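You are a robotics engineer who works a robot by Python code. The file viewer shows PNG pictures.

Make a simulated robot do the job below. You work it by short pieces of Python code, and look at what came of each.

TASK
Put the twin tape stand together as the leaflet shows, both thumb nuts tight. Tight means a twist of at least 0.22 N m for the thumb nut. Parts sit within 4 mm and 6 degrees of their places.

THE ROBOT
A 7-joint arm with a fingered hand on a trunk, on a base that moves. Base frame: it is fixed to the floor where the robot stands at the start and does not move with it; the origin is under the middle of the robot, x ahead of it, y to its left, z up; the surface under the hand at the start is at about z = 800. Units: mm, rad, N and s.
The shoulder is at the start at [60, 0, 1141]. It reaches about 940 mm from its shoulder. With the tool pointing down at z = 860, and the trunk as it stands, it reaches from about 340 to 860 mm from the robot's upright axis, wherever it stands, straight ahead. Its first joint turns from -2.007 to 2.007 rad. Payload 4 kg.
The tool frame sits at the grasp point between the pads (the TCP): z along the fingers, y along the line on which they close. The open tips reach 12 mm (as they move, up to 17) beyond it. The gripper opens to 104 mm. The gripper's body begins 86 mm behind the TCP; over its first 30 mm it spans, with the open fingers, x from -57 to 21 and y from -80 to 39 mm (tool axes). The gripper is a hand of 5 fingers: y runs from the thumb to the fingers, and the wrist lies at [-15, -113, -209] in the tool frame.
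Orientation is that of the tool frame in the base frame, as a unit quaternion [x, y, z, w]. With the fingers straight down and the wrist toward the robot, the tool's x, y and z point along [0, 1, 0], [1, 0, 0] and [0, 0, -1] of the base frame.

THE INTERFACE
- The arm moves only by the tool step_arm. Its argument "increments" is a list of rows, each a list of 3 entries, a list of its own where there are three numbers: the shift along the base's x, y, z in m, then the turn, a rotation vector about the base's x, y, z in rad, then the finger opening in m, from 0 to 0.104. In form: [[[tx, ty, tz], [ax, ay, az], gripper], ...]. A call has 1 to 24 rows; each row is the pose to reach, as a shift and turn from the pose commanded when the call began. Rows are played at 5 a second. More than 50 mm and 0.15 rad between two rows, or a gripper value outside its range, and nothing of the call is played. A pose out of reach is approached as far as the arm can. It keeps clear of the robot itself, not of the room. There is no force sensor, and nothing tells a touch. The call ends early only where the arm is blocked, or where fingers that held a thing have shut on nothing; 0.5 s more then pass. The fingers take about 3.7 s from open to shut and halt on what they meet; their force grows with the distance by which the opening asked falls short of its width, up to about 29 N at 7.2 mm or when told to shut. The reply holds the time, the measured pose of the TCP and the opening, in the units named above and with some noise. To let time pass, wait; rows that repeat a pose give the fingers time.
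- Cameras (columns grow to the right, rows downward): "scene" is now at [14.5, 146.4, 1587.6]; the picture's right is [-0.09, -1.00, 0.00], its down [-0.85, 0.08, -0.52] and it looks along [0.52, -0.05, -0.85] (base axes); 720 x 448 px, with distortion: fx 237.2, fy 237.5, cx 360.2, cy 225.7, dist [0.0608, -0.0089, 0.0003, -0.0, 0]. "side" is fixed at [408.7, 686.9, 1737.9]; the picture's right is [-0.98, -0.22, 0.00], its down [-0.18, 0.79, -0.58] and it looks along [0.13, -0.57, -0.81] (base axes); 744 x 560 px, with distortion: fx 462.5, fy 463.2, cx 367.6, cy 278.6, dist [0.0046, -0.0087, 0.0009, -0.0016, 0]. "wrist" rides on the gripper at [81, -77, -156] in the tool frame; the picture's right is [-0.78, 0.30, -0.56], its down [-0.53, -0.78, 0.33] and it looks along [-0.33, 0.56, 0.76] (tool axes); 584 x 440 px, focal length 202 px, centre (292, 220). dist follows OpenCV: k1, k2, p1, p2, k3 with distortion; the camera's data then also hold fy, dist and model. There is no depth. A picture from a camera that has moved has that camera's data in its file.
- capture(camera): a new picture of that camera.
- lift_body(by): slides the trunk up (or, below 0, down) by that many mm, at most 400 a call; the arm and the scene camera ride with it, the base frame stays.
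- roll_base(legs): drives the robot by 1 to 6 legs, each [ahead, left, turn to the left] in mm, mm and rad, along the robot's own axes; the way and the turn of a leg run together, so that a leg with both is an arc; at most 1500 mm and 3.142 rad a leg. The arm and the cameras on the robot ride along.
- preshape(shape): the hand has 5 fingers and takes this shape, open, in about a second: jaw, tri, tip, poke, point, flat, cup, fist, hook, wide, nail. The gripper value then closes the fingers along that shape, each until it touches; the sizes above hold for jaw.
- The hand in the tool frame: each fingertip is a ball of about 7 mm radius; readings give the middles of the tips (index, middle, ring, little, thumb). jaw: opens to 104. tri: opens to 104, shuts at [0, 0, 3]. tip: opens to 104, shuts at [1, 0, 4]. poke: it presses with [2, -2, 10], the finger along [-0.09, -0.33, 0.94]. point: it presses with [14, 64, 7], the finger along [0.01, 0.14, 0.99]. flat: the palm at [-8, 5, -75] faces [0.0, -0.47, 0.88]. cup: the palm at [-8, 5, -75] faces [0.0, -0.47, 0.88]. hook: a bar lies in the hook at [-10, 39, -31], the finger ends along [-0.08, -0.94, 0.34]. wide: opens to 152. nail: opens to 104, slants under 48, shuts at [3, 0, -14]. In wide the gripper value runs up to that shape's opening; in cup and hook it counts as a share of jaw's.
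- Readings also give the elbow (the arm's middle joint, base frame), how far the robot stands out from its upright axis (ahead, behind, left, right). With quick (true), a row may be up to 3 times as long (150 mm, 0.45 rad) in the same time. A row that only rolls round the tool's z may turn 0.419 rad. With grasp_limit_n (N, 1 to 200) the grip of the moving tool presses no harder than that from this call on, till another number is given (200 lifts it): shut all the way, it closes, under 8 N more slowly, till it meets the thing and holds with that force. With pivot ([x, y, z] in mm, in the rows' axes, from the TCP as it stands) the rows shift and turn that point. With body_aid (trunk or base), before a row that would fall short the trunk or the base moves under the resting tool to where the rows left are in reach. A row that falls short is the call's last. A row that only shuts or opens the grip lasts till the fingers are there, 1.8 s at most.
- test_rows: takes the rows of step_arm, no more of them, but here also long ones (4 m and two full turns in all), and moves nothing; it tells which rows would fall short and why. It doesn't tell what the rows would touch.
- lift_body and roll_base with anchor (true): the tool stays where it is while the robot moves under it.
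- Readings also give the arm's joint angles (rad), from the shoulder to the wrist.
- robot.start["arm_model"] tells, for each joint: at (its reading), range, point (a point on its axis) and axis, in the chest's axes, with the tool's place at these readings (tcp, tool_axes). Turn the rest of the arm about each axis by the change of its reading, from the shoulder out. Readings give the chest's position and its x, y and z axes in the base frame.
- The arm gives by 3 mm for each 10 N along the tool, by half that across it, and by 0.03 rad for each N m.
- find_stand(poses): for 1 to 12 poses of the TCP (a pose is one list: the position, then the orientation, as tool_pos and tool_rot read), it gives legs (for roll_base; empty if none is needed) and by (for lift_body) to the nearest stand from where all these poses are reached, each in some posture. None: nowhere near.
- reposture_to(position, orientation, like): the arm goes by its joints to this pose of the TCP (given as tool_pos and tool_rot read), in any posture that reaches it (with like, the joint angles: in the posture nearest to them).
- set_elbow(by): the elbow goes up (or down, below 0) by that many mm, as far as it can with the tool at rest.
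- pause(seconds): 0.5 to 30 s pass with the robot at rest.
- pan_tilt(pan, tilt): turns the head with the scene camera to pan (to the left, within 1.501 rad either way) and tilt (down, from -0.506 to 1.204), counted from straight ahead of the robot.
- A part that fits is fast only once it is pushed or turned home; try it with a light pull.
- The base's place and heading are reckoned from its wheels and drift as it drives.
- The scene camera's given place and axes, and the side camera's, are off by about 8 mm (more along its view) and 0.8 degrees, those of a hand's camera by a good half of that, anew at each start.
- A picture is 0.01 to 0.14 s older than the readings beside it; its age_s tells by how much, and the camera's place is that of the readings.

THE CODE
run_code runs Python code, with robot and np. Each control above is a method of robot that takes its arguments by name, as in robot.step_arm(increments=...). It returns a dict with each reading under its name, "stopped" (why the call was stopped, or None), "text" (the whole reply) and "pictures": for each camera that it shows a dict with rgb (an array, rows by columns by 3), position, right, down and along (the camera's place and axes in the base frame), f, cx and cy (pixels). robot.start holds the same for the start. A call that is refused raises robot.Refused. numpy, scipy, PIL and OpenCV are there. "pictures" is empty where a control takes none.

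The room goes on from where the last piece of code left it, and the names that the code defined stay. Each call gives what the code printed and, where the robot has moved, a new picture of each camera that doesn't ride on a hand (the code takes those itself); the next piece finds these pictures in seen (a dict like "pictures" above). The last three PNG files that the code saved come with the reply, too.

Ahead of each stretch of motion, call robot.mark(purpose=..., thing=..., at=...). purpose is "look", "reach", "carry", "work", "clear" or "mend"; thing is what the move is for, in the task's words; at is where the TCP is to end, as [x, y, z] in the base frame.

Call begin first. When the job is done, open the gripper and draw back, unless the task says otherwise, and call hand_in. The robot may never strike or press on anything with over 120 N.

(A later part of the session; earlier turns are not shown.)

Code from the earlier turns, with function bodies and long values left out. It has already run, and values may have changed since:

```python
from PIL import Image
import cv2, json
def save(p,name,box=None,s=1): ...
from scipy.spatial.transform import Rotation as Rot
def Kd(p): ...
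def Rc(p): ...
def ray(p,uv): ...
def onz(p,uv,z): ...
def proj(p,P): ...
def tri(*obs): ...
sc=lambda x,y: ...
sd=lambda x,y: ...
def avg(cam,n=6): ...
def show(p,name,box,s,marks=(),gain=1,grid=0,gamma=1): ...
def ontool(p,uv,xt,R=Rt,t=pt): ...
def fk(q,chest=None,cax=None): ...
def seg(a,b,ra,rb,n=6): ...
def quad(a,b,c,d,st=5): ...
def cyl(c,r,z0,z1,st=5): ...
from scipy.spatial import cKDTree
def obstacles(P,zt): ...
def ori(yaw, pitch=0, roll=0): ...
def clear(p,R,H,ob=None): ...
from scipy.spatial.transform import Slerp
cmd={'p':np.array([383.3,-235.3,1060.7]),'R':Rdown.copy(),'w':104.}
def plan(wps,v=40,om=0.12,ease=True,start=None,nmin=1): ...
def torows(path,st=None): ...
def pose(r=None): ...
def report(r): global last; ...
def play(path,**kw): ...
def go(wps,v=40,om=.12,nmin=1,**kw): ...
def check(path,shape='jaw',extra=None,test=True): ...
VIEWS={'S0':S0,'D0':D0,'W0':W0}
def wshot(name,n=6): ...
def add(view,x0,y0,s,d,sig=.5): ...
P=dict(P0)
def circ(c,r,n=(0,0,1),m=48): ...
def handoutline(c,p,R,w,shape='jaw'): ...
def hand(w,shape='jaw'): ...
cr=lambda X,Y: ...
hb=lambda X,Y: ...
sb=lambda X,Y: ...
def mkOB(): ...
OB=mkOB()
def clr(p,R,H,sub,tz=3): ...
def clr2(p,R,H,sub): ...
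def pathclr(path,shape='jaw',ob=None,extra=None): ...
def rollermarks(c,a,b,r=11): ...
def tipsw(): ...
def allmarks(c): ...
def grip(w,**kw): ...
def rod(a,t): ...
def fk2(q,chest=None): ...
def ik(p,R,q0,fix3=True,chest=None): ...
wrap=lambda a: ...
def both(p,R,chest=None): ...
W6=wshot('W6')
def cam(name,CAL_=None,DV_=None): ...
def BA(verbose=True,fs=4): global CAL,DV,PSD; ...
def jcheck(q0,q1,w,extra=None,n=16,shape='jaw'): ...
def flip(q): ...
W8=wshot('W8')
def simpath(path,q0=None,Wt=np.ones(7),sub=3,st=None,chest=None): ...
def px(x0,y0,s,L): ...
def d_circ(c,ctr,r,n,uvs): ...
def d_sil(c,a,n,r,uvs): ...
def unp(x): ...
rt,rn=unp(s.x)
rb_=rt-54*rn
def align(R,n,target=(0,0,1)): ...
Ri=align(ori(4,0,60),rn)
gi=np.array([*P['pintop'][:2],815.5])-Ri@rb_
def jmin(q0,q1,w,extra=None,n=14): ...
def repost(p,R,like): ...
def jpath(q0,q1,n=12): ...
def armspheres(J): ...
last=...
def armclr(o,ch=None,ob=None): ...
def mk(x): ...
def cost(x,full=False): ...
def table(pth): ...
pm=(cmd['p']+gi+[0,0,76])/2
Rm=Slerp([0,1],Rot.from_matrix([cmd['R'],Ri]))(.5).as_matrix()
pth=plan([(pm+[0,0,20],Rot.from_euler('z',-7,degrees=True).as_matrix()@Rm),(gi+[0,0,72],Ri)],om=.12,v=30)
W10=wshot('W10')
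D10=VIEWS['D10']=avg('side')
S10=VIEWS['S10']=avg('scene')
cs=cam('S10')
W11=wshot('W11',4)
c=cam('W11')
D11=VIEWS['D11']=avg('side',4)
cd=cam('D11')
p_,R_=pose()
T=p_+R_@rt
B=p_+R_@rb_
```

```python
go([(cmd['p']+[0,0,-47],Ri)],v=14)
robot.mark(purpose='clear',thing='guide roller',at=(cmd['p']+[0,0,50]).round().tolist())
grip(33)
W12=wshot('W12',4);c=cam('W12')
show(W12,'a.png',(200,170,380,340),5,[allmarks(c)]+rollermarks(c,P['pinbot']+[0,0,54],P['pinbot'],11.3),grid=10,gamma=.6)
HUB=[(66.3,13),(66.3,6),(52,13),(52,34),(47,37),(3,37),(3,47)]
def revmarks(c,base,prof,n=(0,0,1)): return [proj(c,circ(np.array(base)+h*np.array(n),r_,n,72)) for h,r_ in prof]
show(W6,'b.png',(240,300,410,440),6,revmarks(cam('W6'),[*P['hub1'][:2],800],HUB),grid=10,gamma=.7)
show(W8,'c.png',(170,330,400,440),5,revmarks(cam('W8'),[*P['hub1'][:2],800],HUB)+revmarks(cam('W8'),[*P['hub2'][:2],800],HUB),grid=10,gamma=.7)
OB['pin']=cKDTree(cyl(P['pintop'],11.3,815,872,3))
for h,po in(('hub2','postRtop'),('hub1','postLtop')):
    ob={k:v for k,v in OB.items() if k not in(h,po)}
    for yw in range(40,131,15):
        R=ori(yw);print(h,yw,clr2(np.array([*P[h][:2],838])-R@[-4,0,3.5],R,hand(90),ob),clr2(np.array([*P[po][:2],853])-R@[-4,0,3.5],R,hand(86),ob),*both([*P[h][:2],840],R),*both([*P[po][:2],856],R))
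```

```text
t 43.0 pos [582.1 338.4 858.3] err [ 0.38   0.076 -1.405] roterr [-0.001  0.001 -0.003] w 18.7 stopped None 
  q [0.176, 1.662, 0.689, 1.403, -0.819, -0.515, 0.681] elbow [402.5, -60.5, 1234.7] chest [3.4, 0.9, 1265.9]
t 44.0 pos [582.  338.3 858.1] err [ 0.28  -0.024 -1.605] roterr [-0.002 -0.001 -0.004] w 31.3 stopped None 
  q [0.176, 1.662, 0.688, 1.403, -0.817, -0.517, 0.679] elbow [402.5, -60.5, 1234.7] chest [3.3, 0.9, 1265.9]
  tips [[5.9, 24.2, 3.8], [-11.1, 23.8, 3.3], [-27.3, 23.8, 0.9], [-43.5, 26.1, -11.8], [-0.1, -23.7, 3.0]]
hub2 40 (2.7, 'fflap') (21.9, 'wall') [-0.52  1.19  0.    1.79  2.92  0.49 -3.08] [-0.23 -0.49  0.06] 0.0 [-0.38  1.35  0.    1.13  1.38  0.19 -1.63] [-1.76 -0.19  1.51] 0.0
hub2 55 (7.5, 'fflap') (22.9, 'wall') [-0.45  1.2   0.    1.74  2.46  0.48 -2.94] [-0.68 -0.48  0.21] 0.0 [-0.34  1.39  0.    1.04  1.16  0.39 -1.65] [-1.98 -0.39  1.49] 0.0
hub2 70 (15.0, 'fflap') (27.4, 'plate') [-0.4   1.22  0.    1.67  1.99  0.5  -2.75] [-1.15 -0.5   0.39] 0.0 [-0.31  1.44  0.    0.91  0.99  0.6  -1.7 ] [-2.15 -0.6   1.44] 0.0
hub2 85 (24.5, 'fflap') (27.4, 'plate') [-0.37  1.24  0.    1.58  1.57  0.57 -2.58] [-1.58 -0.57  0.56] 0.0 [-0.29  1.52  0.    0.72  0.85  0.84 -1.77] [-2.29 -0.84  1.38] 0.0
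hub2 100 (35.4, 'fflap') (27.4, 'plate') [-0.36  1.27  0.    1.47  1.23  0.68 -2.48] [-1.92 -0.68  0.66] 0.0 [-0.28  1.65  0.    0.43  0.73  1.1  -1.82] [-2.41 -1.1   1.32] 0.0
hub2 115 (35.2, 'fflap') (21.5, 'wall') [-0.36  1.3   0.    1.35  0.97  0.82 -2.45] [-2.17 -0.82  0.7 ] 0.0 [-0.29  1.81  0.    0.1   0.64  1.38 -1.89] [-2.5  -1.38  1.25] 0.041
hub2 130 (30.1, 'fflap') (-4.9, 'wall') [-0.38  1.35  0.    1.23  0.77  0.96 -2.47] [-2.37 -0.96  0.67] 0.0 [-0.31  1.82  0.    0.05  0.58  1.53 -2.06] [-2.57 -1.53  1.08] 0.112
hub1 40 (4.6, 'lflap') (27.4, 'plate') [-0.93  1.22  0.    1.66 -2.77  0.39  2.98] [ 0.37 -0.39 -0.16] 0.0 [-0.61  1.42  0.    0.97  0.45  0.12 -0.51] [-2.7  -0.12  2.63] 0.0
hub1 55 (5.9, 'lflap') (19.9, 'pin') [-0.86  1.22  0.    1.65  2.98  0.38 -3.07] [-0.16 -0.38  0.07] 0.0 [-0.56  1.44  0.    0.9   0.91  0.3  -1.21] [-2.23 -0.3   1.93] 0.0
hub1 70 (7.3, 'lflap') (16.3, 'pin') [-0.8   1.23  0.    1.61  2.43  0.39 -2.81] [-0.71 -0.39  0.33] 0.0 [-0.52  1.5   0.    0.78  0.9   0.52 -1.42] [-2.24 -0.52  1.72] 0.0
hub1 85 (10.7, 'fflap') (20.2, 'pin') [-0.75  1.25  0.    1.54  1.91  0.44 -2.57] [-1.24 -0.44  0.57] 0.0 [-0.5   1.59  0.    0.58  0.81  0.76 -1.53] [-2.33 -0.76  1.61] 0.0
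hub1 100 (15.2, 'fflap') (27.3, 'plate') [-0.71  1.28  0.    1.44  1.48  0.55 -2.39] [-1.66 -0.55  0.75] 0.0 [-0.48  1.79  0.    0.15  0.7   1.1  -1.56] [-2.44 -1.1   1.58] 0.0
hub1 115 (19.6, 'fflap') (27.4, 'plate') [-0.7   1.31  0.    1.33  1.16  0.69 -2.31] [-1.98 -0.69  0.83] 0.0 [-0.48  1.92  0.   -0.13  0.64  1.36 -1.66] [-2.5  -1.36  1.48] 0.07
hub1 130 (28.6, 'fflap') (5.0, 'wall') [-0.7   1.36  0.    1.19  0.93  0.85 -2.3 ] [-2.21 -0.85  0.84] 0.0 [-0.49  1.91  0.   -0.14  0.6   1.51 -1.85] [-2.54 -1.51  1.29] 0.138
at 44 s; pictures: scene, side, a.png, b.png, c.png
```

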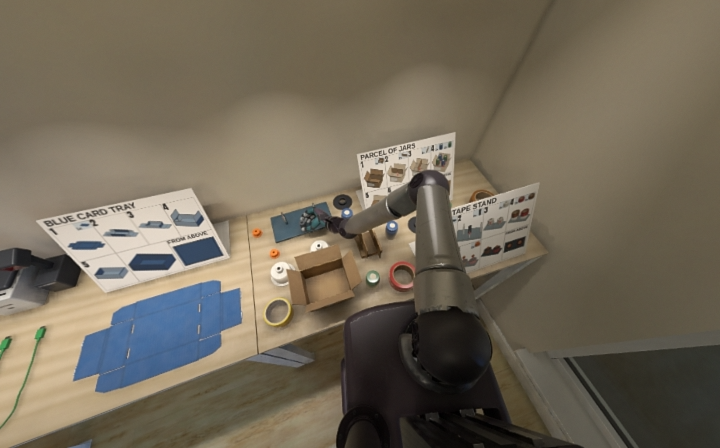

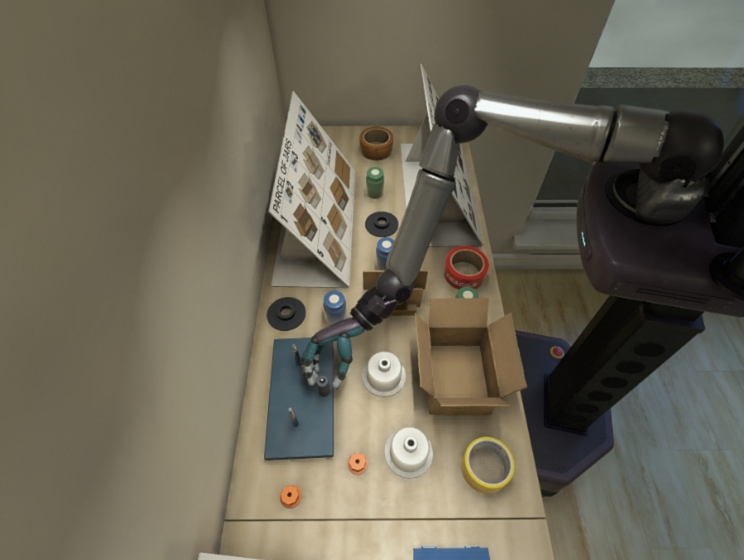

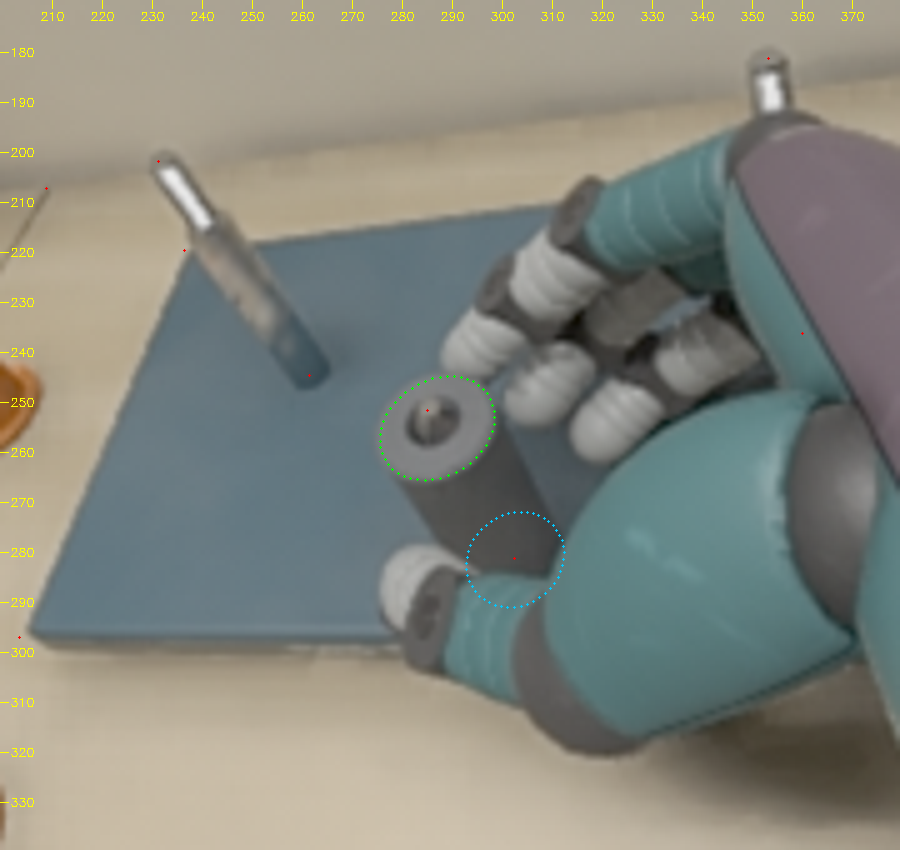

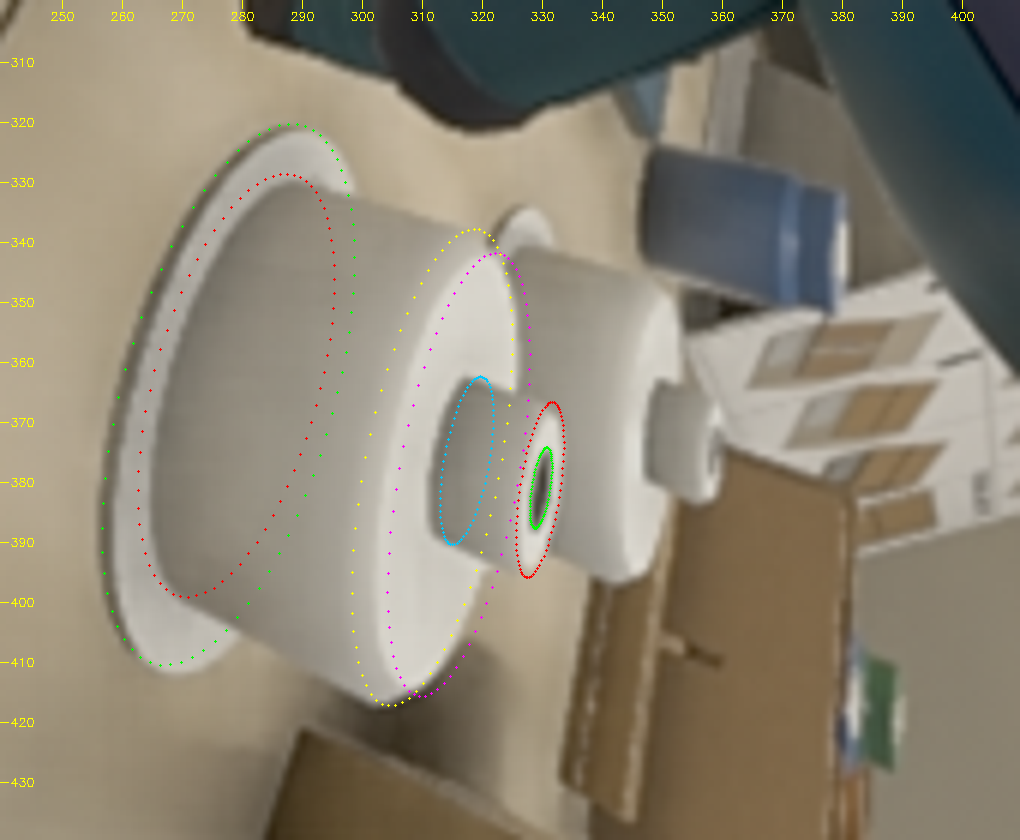

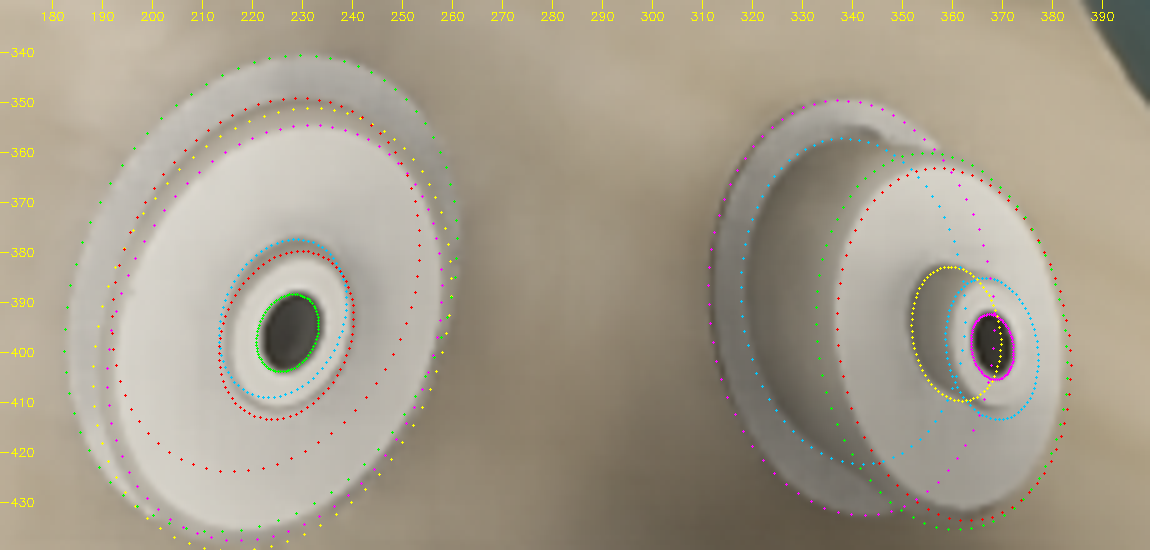

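```python
HUB=[(66.3,11.5),(66.3,6.2),(50.5,13),(50.5,33.5),(46,36.5),(4,36.5),(4,47)]
Rh=ori(85);gh=np.array([*P['hub2'][:2],835])-Rh@[-4,0,3.5]
pth=plan([(cmd['p']+[-2,-3,45],Ri,40),([540,315,945],ori(35,0,33),70),(gh+[8,3,90],ori(75,0,6),92),(gh+[0,0,38],Rh,92)],om=.13);table(pth+[(gh,Rh,92)])
ims=[]
for v,n in(('W12','postLtop'),('W12','postRtop'),('W10','postLtop'),('W2','postLtop'),('W2','postRtop'),('W3','postRtop')):
    c=cam(v);u=proj(c,P[n]-[0,0,20])[0].round().astype(int);print(v,n,u-20)
    ims.append(show(c,None,(u[0]-20,u[1]-20,u[0]+20,u[1]+20),10,revmarks(c,[*P[n][:2],0],[(898.7,3.9),(878,3.9),(876,5.5),(816,5.5)]),gamma=.7))
Image.fromarray(np.vstack([np.hstack(ims[:3]),np.hstack(ims[3:])])).save('a.png')
```

```text
[581. 337. 879.] [ 0.18  1.61  0.69  1.45 -0.78 -0.51  0.67] [ 406.  -63. 1251.] (31.6, 'fflap') (5.6, 'pin')
[579. 334. 910.] [ 0.2   1.52  0.7   1.52 -0.76 -0.47  0.66] [ 405.  -68. 1284.] (56.0, 'fflap') (14.8, 'postRtop')
[574. 331. 922.] [ 0.22  1.47  0.72  1.53 -0.87 -0.36  0.68] [ 402.  -75. 1302.] (82.3, 'fflap') (18.8, 'postRtop')
[566. 327. 932.] [ 0.25  1.44  0.77  1.54 -1.01 -0.23  0.71] [ 399.  -86. 1312.] (105.0, 'fflap') (25.8, 'postRtop')
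[557. 323. 940.] [ 0.31  1.46  0.88  1.54 -1.18 -0.06  0.72] [ 393. -107. 1304.] (inf, 'rflap') (35.3, 'postRtop')
[548. 319. 944.] [ 0.39  1.54  1.04  1.54 -1.27  0.16  0.6 ] [ 386. -131. 1277.] (inf, 'rflap') (43.9, 'postRtop')
[539. 314. 945.] [ 0.41  1.57  1.12  1.54 -1.26  0.3   0.45] [ 384. -138. 1266.] (inf, 'rflap') (50.8, 'postRtop')
[529. 309. 945.] [ 0.42  1.58  1.15  1.55 -1.27  0.36  0.33] [ 382. -143. 1262.] (inf, 'rflap') (54.3, 'pin')
[519. 303. 944.] [ 0.44  1.59  1.17  1.58 -1.28  0.4   0.22] [ 380. -147. 1261.] (inf, 'rflap') (56.5, 'pin')
[507. 297. 942.] [ 0.45  1.58  1.18  1.6  -1.29  0.44  0.12] [ 378. -150. 1262.] (inf, 'rflap') (57.9, 'fflap')
[496. 290. 939.] [ 0.45  1.58  1.18  1.63 -1.31  0.47  0.03] [ 378. -152. 1264.] (inf, 'rflap') (48.8, 'fflap')
[486. 285. 936.] [ 0.45  1.57  1.18  1.66 -1.33  0.5  -0.06] [ 378. -151. 1267.] (inf, 'rflap') (40.9, 'fflap')
[478. 280. 931.] [ 0.44  1.56  1.17  1.68 -1.36  0.52 -0.14] [ 379. -149. 1271.] (inf, 'rflap') (35.6, 'fflap')
[471. 278. 921.] [ 0.43  1.57  1.16  1.69 -1.39  0.53 -0.23] [ 380. -146. 1267.] (inf, 'rflap') (33.2, 'fflap')
[467. 276. 892.] [ 0.42  1.62  1.12  1.67 -1.42  0.51 -0.33] [ 381. -143. 1249.] (93.2, 'twin') (29.5, 'hub2')
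[466. 276. 876.] [ 0.42  1.65  1.11  1.65 -1.44  0.49 -0.39] [ 382. -140. 1239.] (83.8, 'twin') (17.0, 'hub2')
[466. 276. 838.] [ 0.4   1.72  1.07  1.59 -1.47  0.46 -0.42] [ 381. -133. 1214.] (61.7, 'twin') (4.8, 'hub2')
W12 postLtop [220 194]
W12 postRtop [335 177]
W10 postLtop [243 227]
W2 postLtop [306  81]
W2 postRtop [360 117]
W3 postRtop [416 193]
at 44 s; pictures: a.png
```

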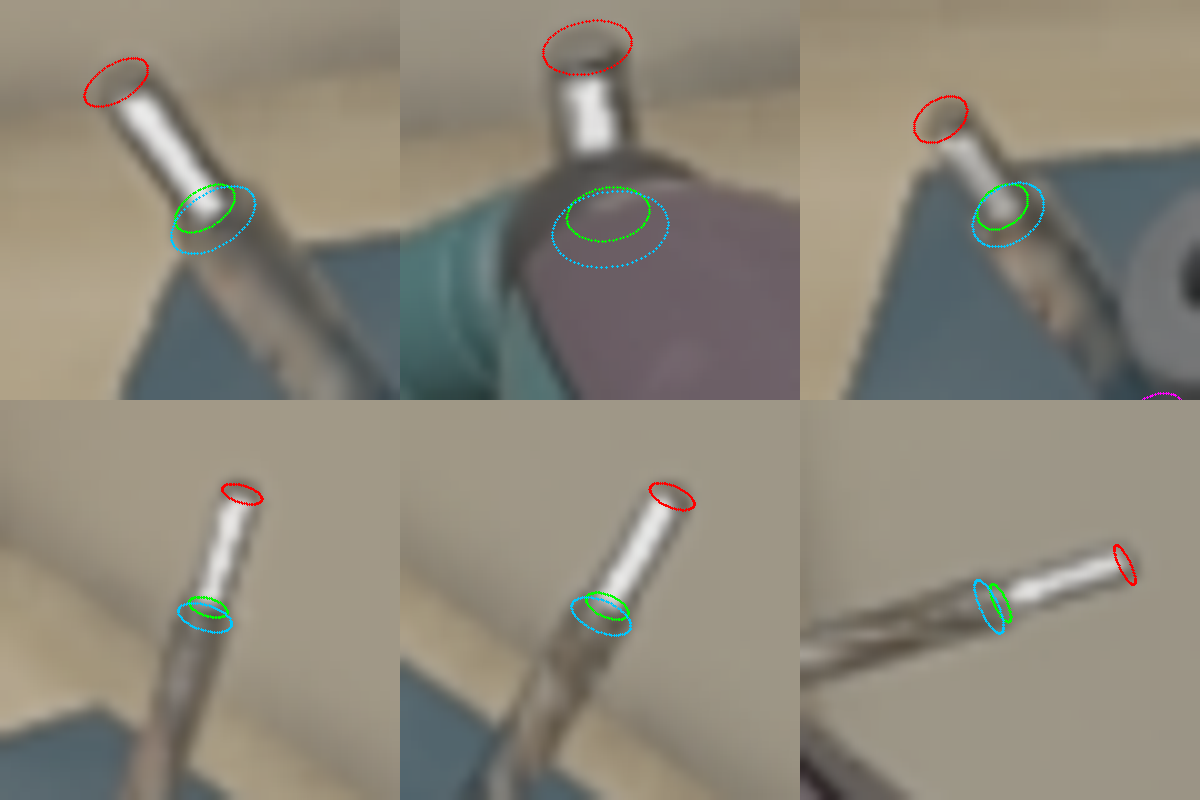

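```python
add('W12',220,194,10,dict(postLtop=(125,82)),.3);add('W12',335,177,10,dict(postRtop=(187,50)),.3);add('W12',200,170,5,dict(pintop=(428,408),postLbot=(309,372)),.4)
add('W10',243,227,10,dict(postLtop=(149,120)),.3)
add('W8',170,330,5,dict(hub1=(291,332),hub2=(990,344)),.3);add('W8',0,0,2,dict(nut1=(498,436),nut2=(495,597)),.5)
BA(False)
gh=np.array([*P['hub2'][:2],835])-Rh@[-4,0,3.5]
for m1 in((35,0,33),(35,10,45),(45,10,45),(50,15,40),(55,20,35)):
  for m2 in((75,0,6),(80,8,12)):
    pth=plan([(cmd['p']+[-2,-3,45],Ri,40),([535,315,965],ori(*m1),70),(gh+[12,3,95],ori(*m2),92),(gh+[0,0,38],Rh,92)],om=.13);o=simpath(pth+[(gh,Rh,92)])
    print(m1,m2,len(pth),o[-1][0].round(2),armclr(o[2:]),pathclr(pth[2:-1],ob=OB))
```

```text
rms 0.5635894874208419 {'W': array([-2.175, -5.548, -5.127, 10.268, -6.025, -8.019, -1.002]), 'D': array([-2.195,  2.623, -0.311,  6.787, -0.911,  3.592, -0.067]), 'S': array([-2.36 , -3.407, 10.921, 11.836, -0.483,  9.766,  2.114])} sdW [0.436 0.481 0.801 1.401 1.378 1.259 2.226]
out D0 rimFR [-1.349 -0.752]
W0 [ 0.3 -0.2  0.  -0.2 -0.3 -0.4]
W1 [-0.  -0.5 -0.2  0.2 -0.5 -0.5]
W10 [-0.   0.2  0.2  0.3 -0.1  0.2]
W12 [-0.2 -0.2  0.  -0.3 -0.2  0.2]
W2 [-0.2  0.3 -0.   0.1 -0.4  0.2]
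W3 [-0.1  0.2 -0.2 -0.6  0.2  0.3]
W4 [-0.   0.2  0.1 -0.2  0.1 -0.2]
W5 [ 0.5 -0.2  0.1 -0.3  0.5  0.9]
W6 [-0.1 -0.  -0.2  0.8  0.4  0.4]
W8 [ 0.   0.   0.2 -0.7  0.  -0.5]
disc1 [724.9 170.  817.2] [0.8 0.6 1. ]
disc2 [ 563.  -156.4  817.2] [1.  1.2 1. ]
hub1 [390.5 422.  866.1] [0.4 0.5 0.6]
hub2 [469.9 275.3 866.1] [0.4 0.5 0.6]
nut1 [591.  547.5 819.7] [0.6 0.5 0.7]
nut2 [483.1 464.  819.7] [0.5 0.5 0.7]
pinbot [583.8 342.7 815.7] [0.6 0.6 0.7]
pintop [583.8 342.7 875. ] [0.6 0.6 0.8]
plateBL [658.8 495.6 815.7] [0.9 0.8 0.7]
plateBR [725.9 248.  815.6] [1.  0.8 0.7]
plateFL [531.7 460.7 815.7] [0.8 0.8 0.7]
plateFR [599.3 212.9 815.7] [0.9 0.8 0.7]
postLbot [620.3 420.6 815.8] [0.5 0.6 0.7]
postLtop [620.3 420.6 898.2] [0.5 0.6 0.6]
postRbot [655.3 293.7 815.8] [0.6 0.5 0.7]
postRtop [655.3 293.7 898.2] [0.6 0.5 0.6]
red [326.9 -39.3 846.1] [0.8 1.2 1.8]
tblBack [695.3 610.4 799.3] [1.5 1.3 1.6]
(35, 0, 33) (75, 0, 6) 16 [ 0.39  1.71  1.05  1.59 -1.45  0.44 -0.43] (64.2, 'twin') 22.2
(35, 0, 33) (80, 8, 12) 16 [ 0.41  1.75  1.09  1.59 -1.5   0.49 -0.42] (55.4, 'twin') 22.8
(35, 10, 45) (75, 0, 6) 16 [ 0.04  1.35  0.52  1.59 -2.37 -0.18  0.96] (70.5, 'fflap') 28.4
(35, 10, 45) (80, 8, 12) 16 [ 0.04  1.35  0.53  1.59 -2.37 -0.18  0.97] (70.5, 'fflap') 26.1
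(45, 10, 45) (75, 0, 6) 16 [ 0.05  1.36  0.55  1.59 -2.46 -0.17  1.04] (70.4, 'fflap') 22.0
(45, 10, 45) (80, 8, 12) 16 [ 0.05  1.35  0.54  1.59 -2.43 -0.17  1.02] (70.4, 'fflap') 21.7
(50, 15, 40) (75, 0, 6) 16 [ 0.04  1.35  0.53  1.59 -2.37 -0.18  0.97] (70.5, 'fflap') 20.9
(50, 15, 40) (80, 8, 12) 16 [ 0.03  1.34  0.52  1.59 -2.36 -0.18  0.95] (70.5, 'fflap') 20.6
(55, 20, 35) (75, 0, 6) 16 [ 0.02  1.34  0.5   1.59 -2.28 -0.2   0.89] (70.5, 'fflap') 20.1
(55, 20, 35) (80, 8, 12) 16 [ 0.02  1.34  0.5   1.59 -2.27 -0.2   0.88] (70.5, 'fflap') 19.7
at 44 s; pictures: none, as the robot has not moved
```

```python
robot.mark(purpose='reach',thing='right hub',at=gh.round().tolist())
pth=plan([(cmd['p']+[-2,-3,45],Ri,40),([535,315,965],ori(36,12,45),70),(gh+[12,3,95],ori(78,8,12),92),(gh+[0,0,38],Rh,92)],om=.13)
play(pth)
W13=wshot('W13');c=cam('W13')
show(W13,'a.png',(0,0,584,440),2,[allmarks(c)],grid=20,gamma=.7)
show(W13,'b.png',(200,190,380,360),5,revmarks(c,[*P['hub2'][:2],800],HUB),grid=10,gamma=.7)
```

```text
t 47.6 pos [465.3 276.2 876.3] err [-0.566  0.529 -0.2  ] roterr [-0.002  0.004  0.003] w 91.7 stopped None 
  q [0.005, 1.225, 0.483, 1.649, -2.283, -0.234, 0.96] elbow [387.6, -1.1, 1385.4] chest [2.3, 2.2, 1267.3]
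at 48 s; pictures: scene, side, a.png, b.png
```

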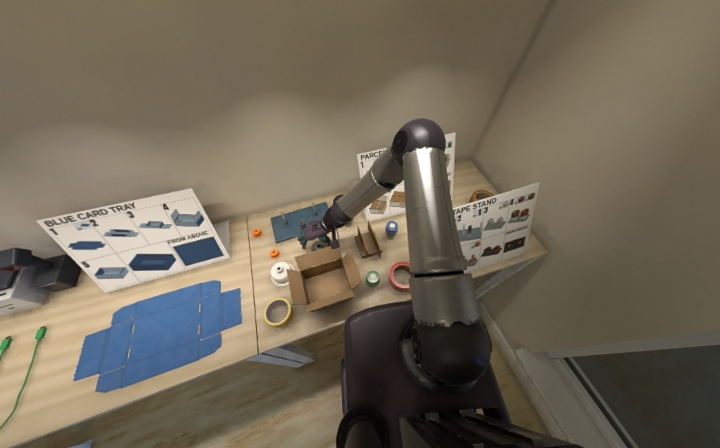

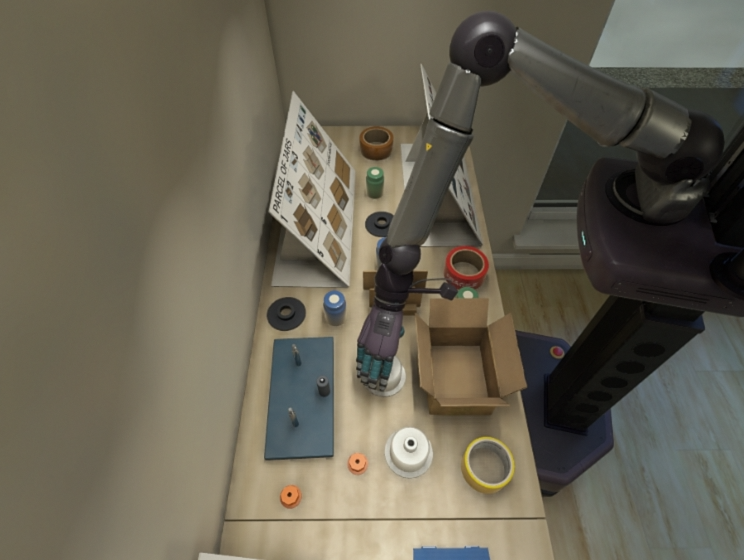

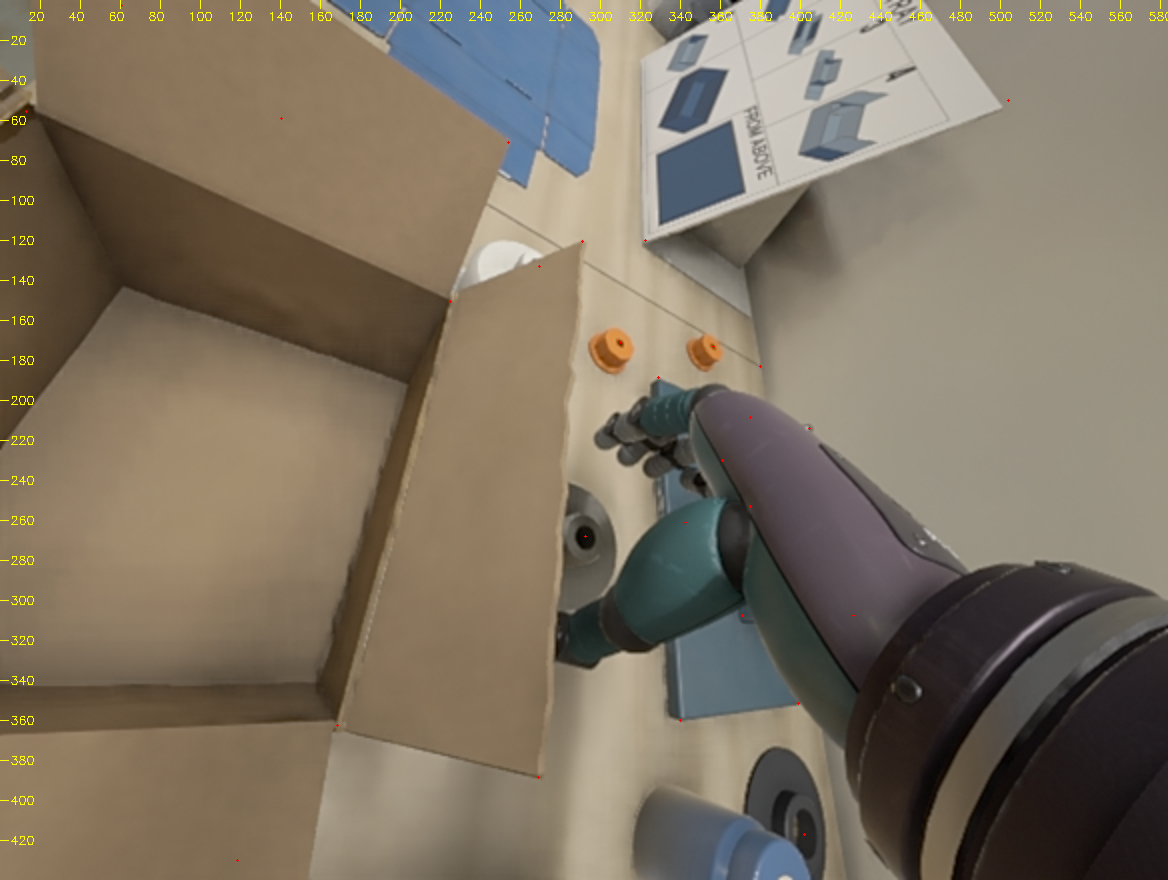

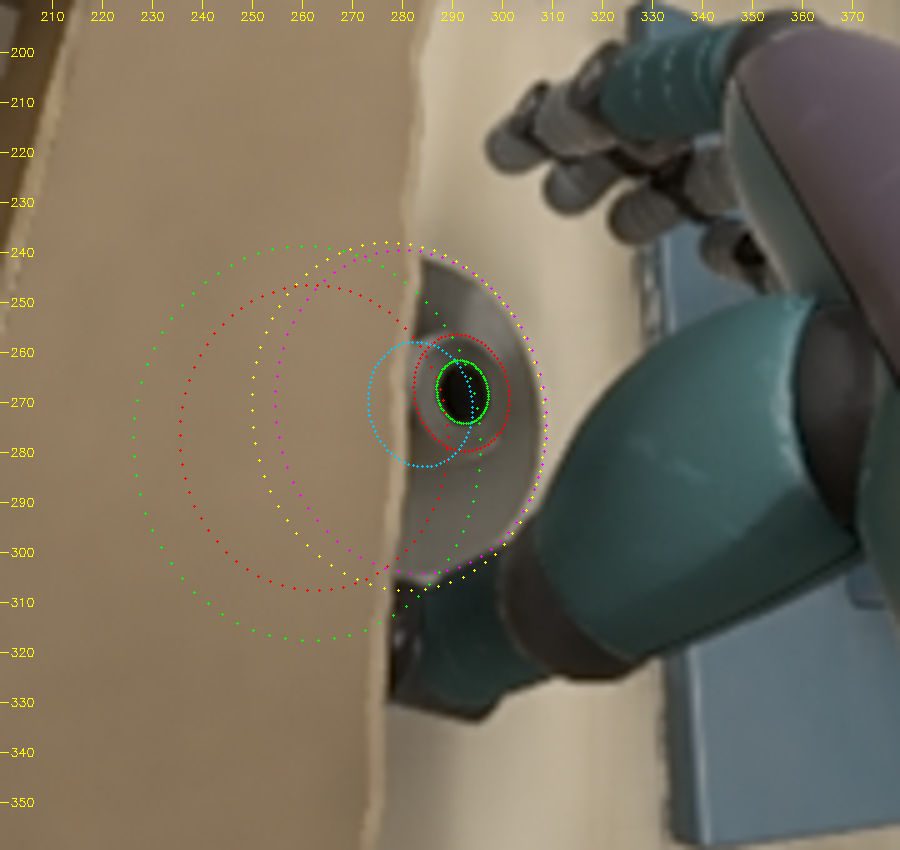

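```python
go([(gh+[.5,-.5,1],Rh,88)],v=18)
grip(60,grasp_limit_n=16)
p_,R_=pose();hb_=R_.T@(np.array([*P['hub2'][:2],800])-p_);print(hb_)
Rp=ori(70);gp=np.array([*P['postRtop'][:2],815.5])-Rp@hb_
def cylsph(c,r,z0,z1,rs=4):
    X=cyl(c,r-rs,z0+rs,max(z1-rs,z0+rs),8);return np.c_[X,np.full(len(X),rs)]
exh=np.vstack([cylsph(hb_,47,hb_[2]-8,hb_[2]),cylsph(hb_,25,hb_[2]-8,hb_[2])])
OB.pop('hub2')
pth=plan([(cmd['p']+[8,0,45],Rh),([520,280,945],ori(82)),(gp+[-15,-2,104],Rp),(gp+[0,0,95],Rp)],v=32)
table(pth+[(gp,Rp,72)]);check(pth,extra=exh,test=False)
```

```text
t 48.9 pos [465.9 275.3 840.3] err [-0.466  0.129  0.8  ] roterr [-0.002  0.004  0.003] w 89.7 stopped None 
  q [0.024, 1.335, 0.508, 1.588, -2.327, -0.199, 0.934] elbow [403.1, -8.3, 1347.2] chest [2.3, 2.1, 1267.1]
t 50.2 pos [465.8 275.5 840.2] err [-0.566  0.329  0.7  ] roterr [-0.002  0.004  0.003] w 66.1 stopped None 
  q [0.024, 1.335, 0.508, 1.588, -2.325, -0.199, 0.934] elbow [403.1, -8.3, 1347.2] chest [2.3, 2.2, 1267.1]
  tips [[6.0, 38.8, 4.5], [-12.0, 41.1, 3.1], [-27.2, 36.0, 0.5], [-42.3, 36.0, -12.0], [0.6, -40.4, 2.8]]
[-4.209  0.25  40.183]
[468. 275. 854.] [ 0.02  1.3   0.5   1.61 -2.32 -0.21  0.95] [ 398.   -5. 1363.] (85.4, 'fflap') (30.7, 'fflap')
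[474. 275. 884.] [-0.    1.21  0.47  1.63 -2.31 -0.26  1.01] [ 389.    3. 1392.] (inf, 'rflap') (37.5, 'fflap')
[486. 276. 911.] [-0.03  1.13  0.43  1.63 -2.31 -0.31  1.08] [ 378.   13. 1417.] (inf, 'rflap') (50.3, 'fflap')
[504. 278. 935.] [-0.07  1.07  0.37  1.6  -2.31 -0.38  1.16] [ 368.   25. 1435.] (inf, 'rflap') (70.0, 'pin')
[530. 281. 948.] [-0.12  1.06  0.32  1.53 -2.32 -0.43  1.24] [ 364.   37. 1439.] (inf, 'rflap') (71.9, 'pin')
[559. 284. 953.] [-0.15  1.07  0.27  1.44 -2.33 -0.47  1.33] [ 365.   49. 1435.] (inf, 'rflap') (71.0, 'postRtop')
[589. 287. 957.] [-0.19  1.1   0.21  1.34 -2.34 -0.51  1.42] [ 368.   61. 1426.] (inf, 'rflap') (57.6, 'postRtop')
[618. 291. 959.] [-0.22  1.14  0.16  1.23 -2.35 -0.55  1.51] [ 371.   72. 1414.] (inf, 'rflap') (53.4, 'postRtop')
[642. 294. 958.] [-0.25  1.18  0.12  1.12 -2.36 -0.58  1.58] [ 376.   81. 1400.] (inf, 'rflap') (45.0, 'wall')
[651. 295. 951.] [-0.25  1.22  0.11  1.07 -2.36 -0.6   1.59] [ 380.   84. 1388.] (inf, 'rflap') (35.4, 'wall')
[651. 295. 856.] [-0.24  1.44  0.15  0.92 -2.34 -0.54  1.5 ] [ 399.   84. 1312.] (96.6, 'parcel') (26.2, 'postRtop')
10 rows; clearance {'fflap': (30.7, 0), 'box': (47.3, 0), 'plate': (58.3, 0), 'pin': (42.1, 5), 'postRtop': (16.8, 9), 'wall': (35.4, 9)}
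at 50 s; pictures: scene, side
```

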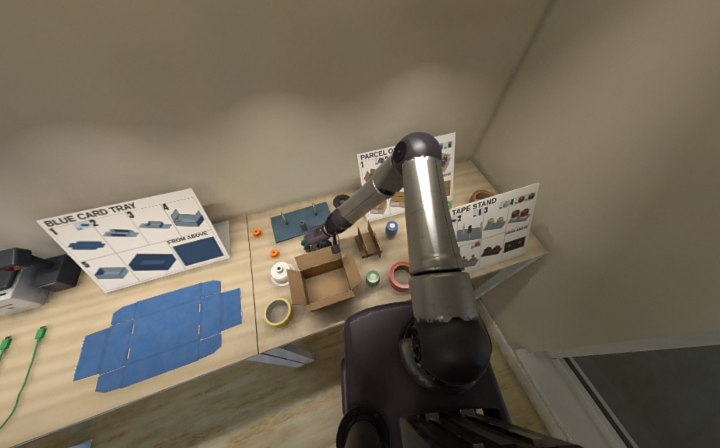

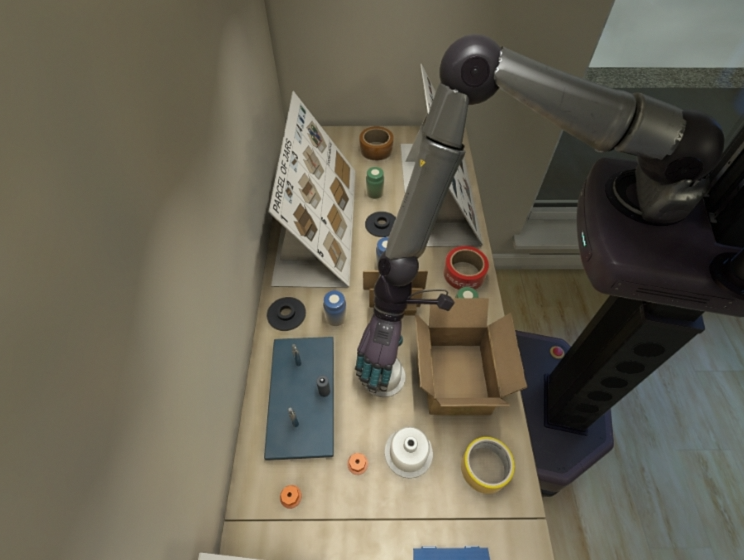

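```python
robot.mark(purpose='carry',thing='right hub onto the right post',at=gp.round().tolist())
play(pth)
W14=wshot('W14');c=cam('W14');D14=VIEWS['D14']=avg('side');cd=cam('D14');S14=VIEWS['S14']=avg('scene');cs=cam('S14')
p_,R_=pose();B=p_+R_@hb_;print(B,P['postRtop'],last['fingertips'])
show(W14,'a.png',(200,190,380,360),6,revmarks(c,B,HUB,-R_[:,2])+[allmarks(c)],grid=10,gamma=.7)
show(D14,'b.png',(255,295,335,375),12,revmarks(cd,B,HUB,-R_[:,2])+[allmarks(cd)],grid=10,gamma=.9)
```

```text
t 52.8 pos [651.4 296.4 949.7] err [ 0.126  1.528 -0.983] roterr [-0.004 -0.001  0.001] w 64.6 stopped None 
  q [-0.257, 1.211, 0.11, 1.075, -2.365, -0.597, 1.593] elbow [375.6, 80.8, 1391.7] chest [2.7, 2.6, 1266.9]
[655.494 295.029 909.527] [655.314 293.668 898.249] [[6.0, 38.8, 4.5], [-10.7, 41.5, 4.4], [-27.2, 36.0, 0.5], [-42.3, 36.0, -12.0], [0.2, -41.6, 2.8]]
at 53 s; pictures: scene, side, a.png, b.png
```

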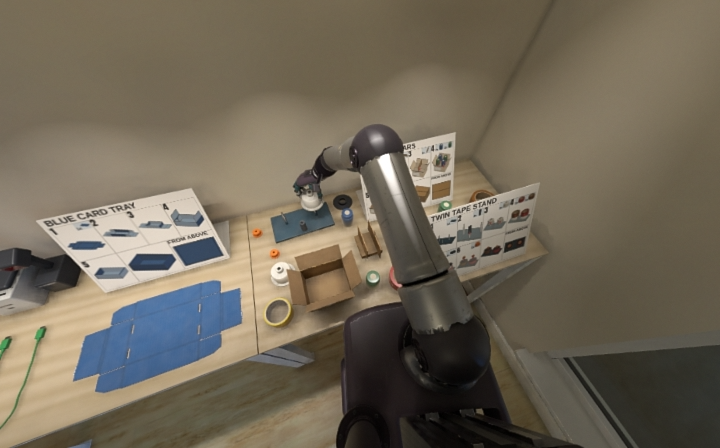

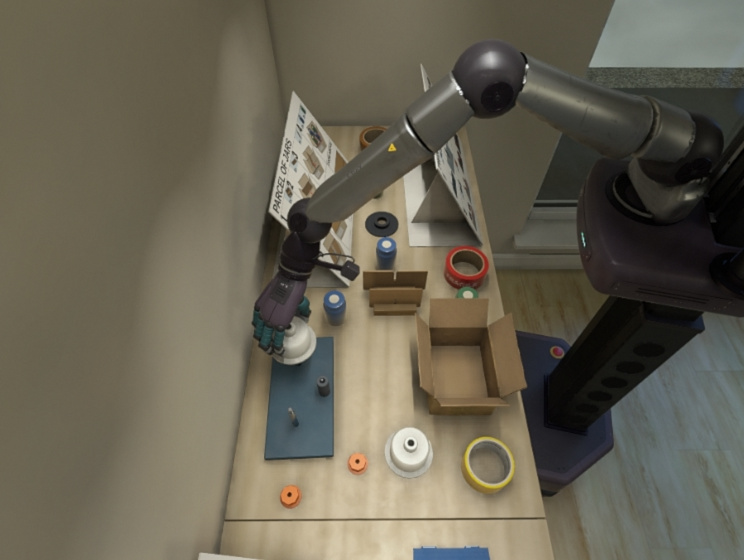

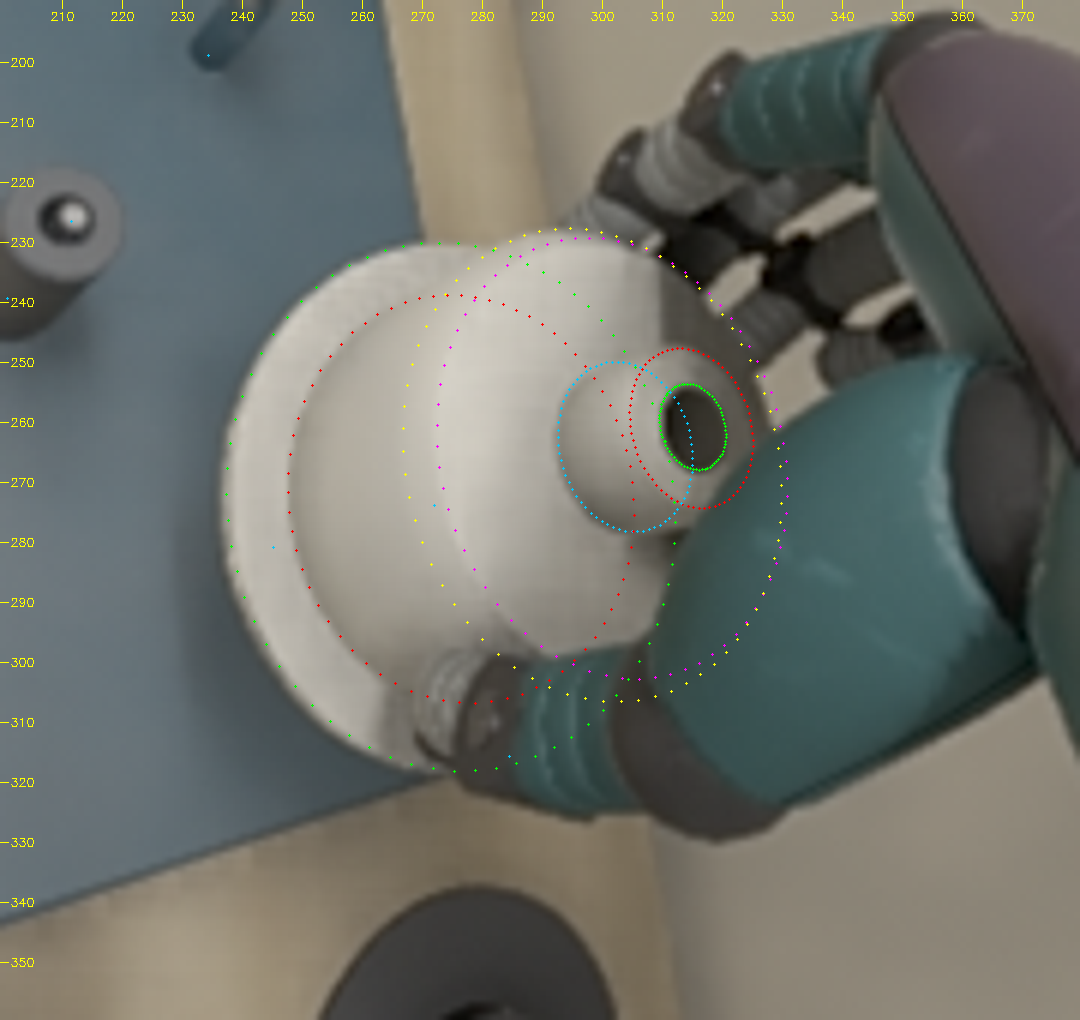

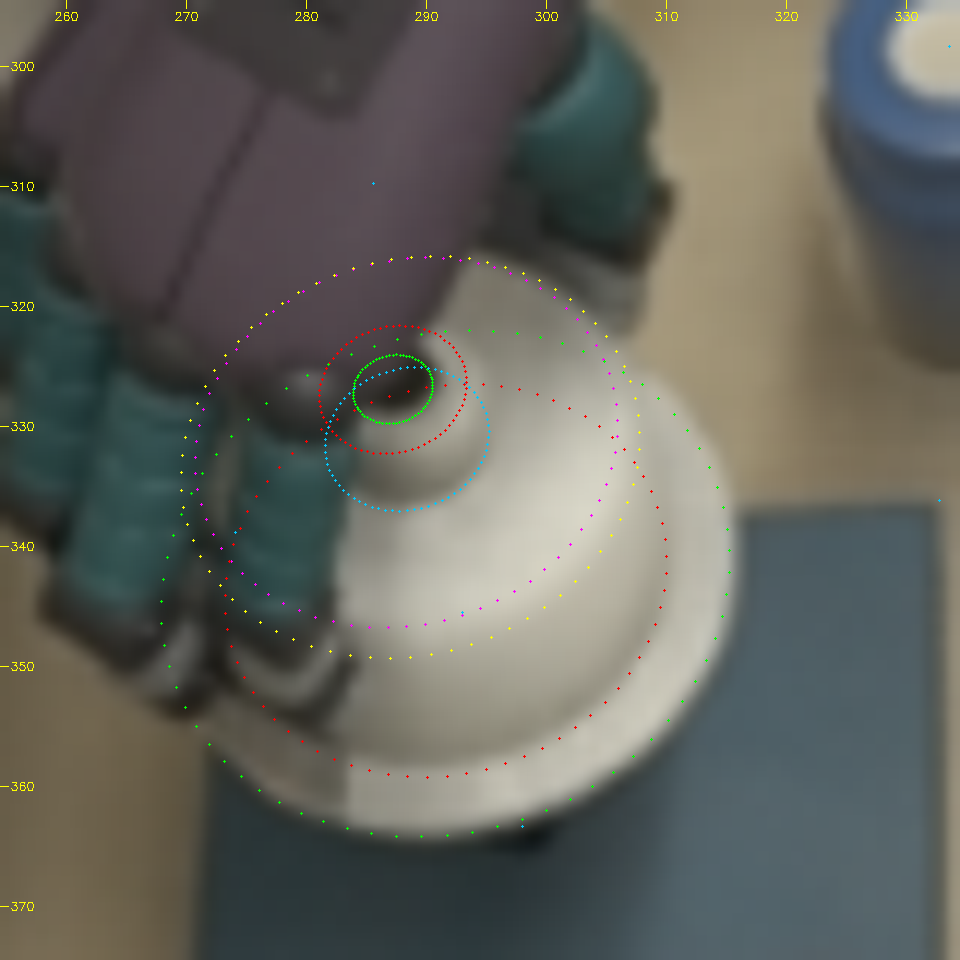

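```python
def shift(A,B,box):
    x0,y0,x1,y1=box;g_=lambda p:np.asarray(p['rgb'],np.float32).mean(2)
    m=cv2.matchTemplate(g_(B)[y0-14:y1+14,x0-14:x1+14],g_(A)[y0:y1,x0:x1],cv2.TM_CCOEFF_NORMED);_,v,_,l=cv2.minMaxLoc(m);return np.array(l)-14,round(v,2)
d=P['postRtop']-B;d[2]=0
go([(cmd['p']+d+[0,0,-7],Rp),(cmd['p']+d+[0,0,-39],Rp)],v=9)
w_=avg('wrist',2);s_,v=shift(W14,w_,(304,248,326,273));print(s_,v)
if np.abs(s_).max()<=1 and (pose()[0]-cmd['p'])[2]<2:
    go([(gp+d+[0,0,0],Rp)],v=18)
W15=wshot('W15');c=cam('W15')
show(W15,'a.png',(200,190,380,360),5,revmarks(c,P['postRbot'],HUB)+[allmarks(c)],grid=10,gamma=.7)
```

```text
t 54.5 pos [651.5 293.4 912. ] err [ 0.406 -0.111  0.317] roterr [-0.    -0.002 -0.001] w 64.4 stopped None 
  q [-0.25, 1.299, 0.12, 1.028, -2.335, -0.571, 1.539] elbow [385.3, 83.5, 1363.1] chest [3.5, 2.1, 1265.4]
[0 0] 0.99
t 56.0 pos [650.6 294.2 855.3] err [-0.494  0.689 -0.383] roterr [-0.002 -0.002 -0.001] w 64.5 stopped None 
  q [-0.239, 1.438, 0.154, 0.929, -2.346, -0.538, 1.503] elbow [399.2, 84.0, 1313.0] chest [3.1, 3.0, 1268.1]
at 56 s; pictures: scene, side, a.png
```

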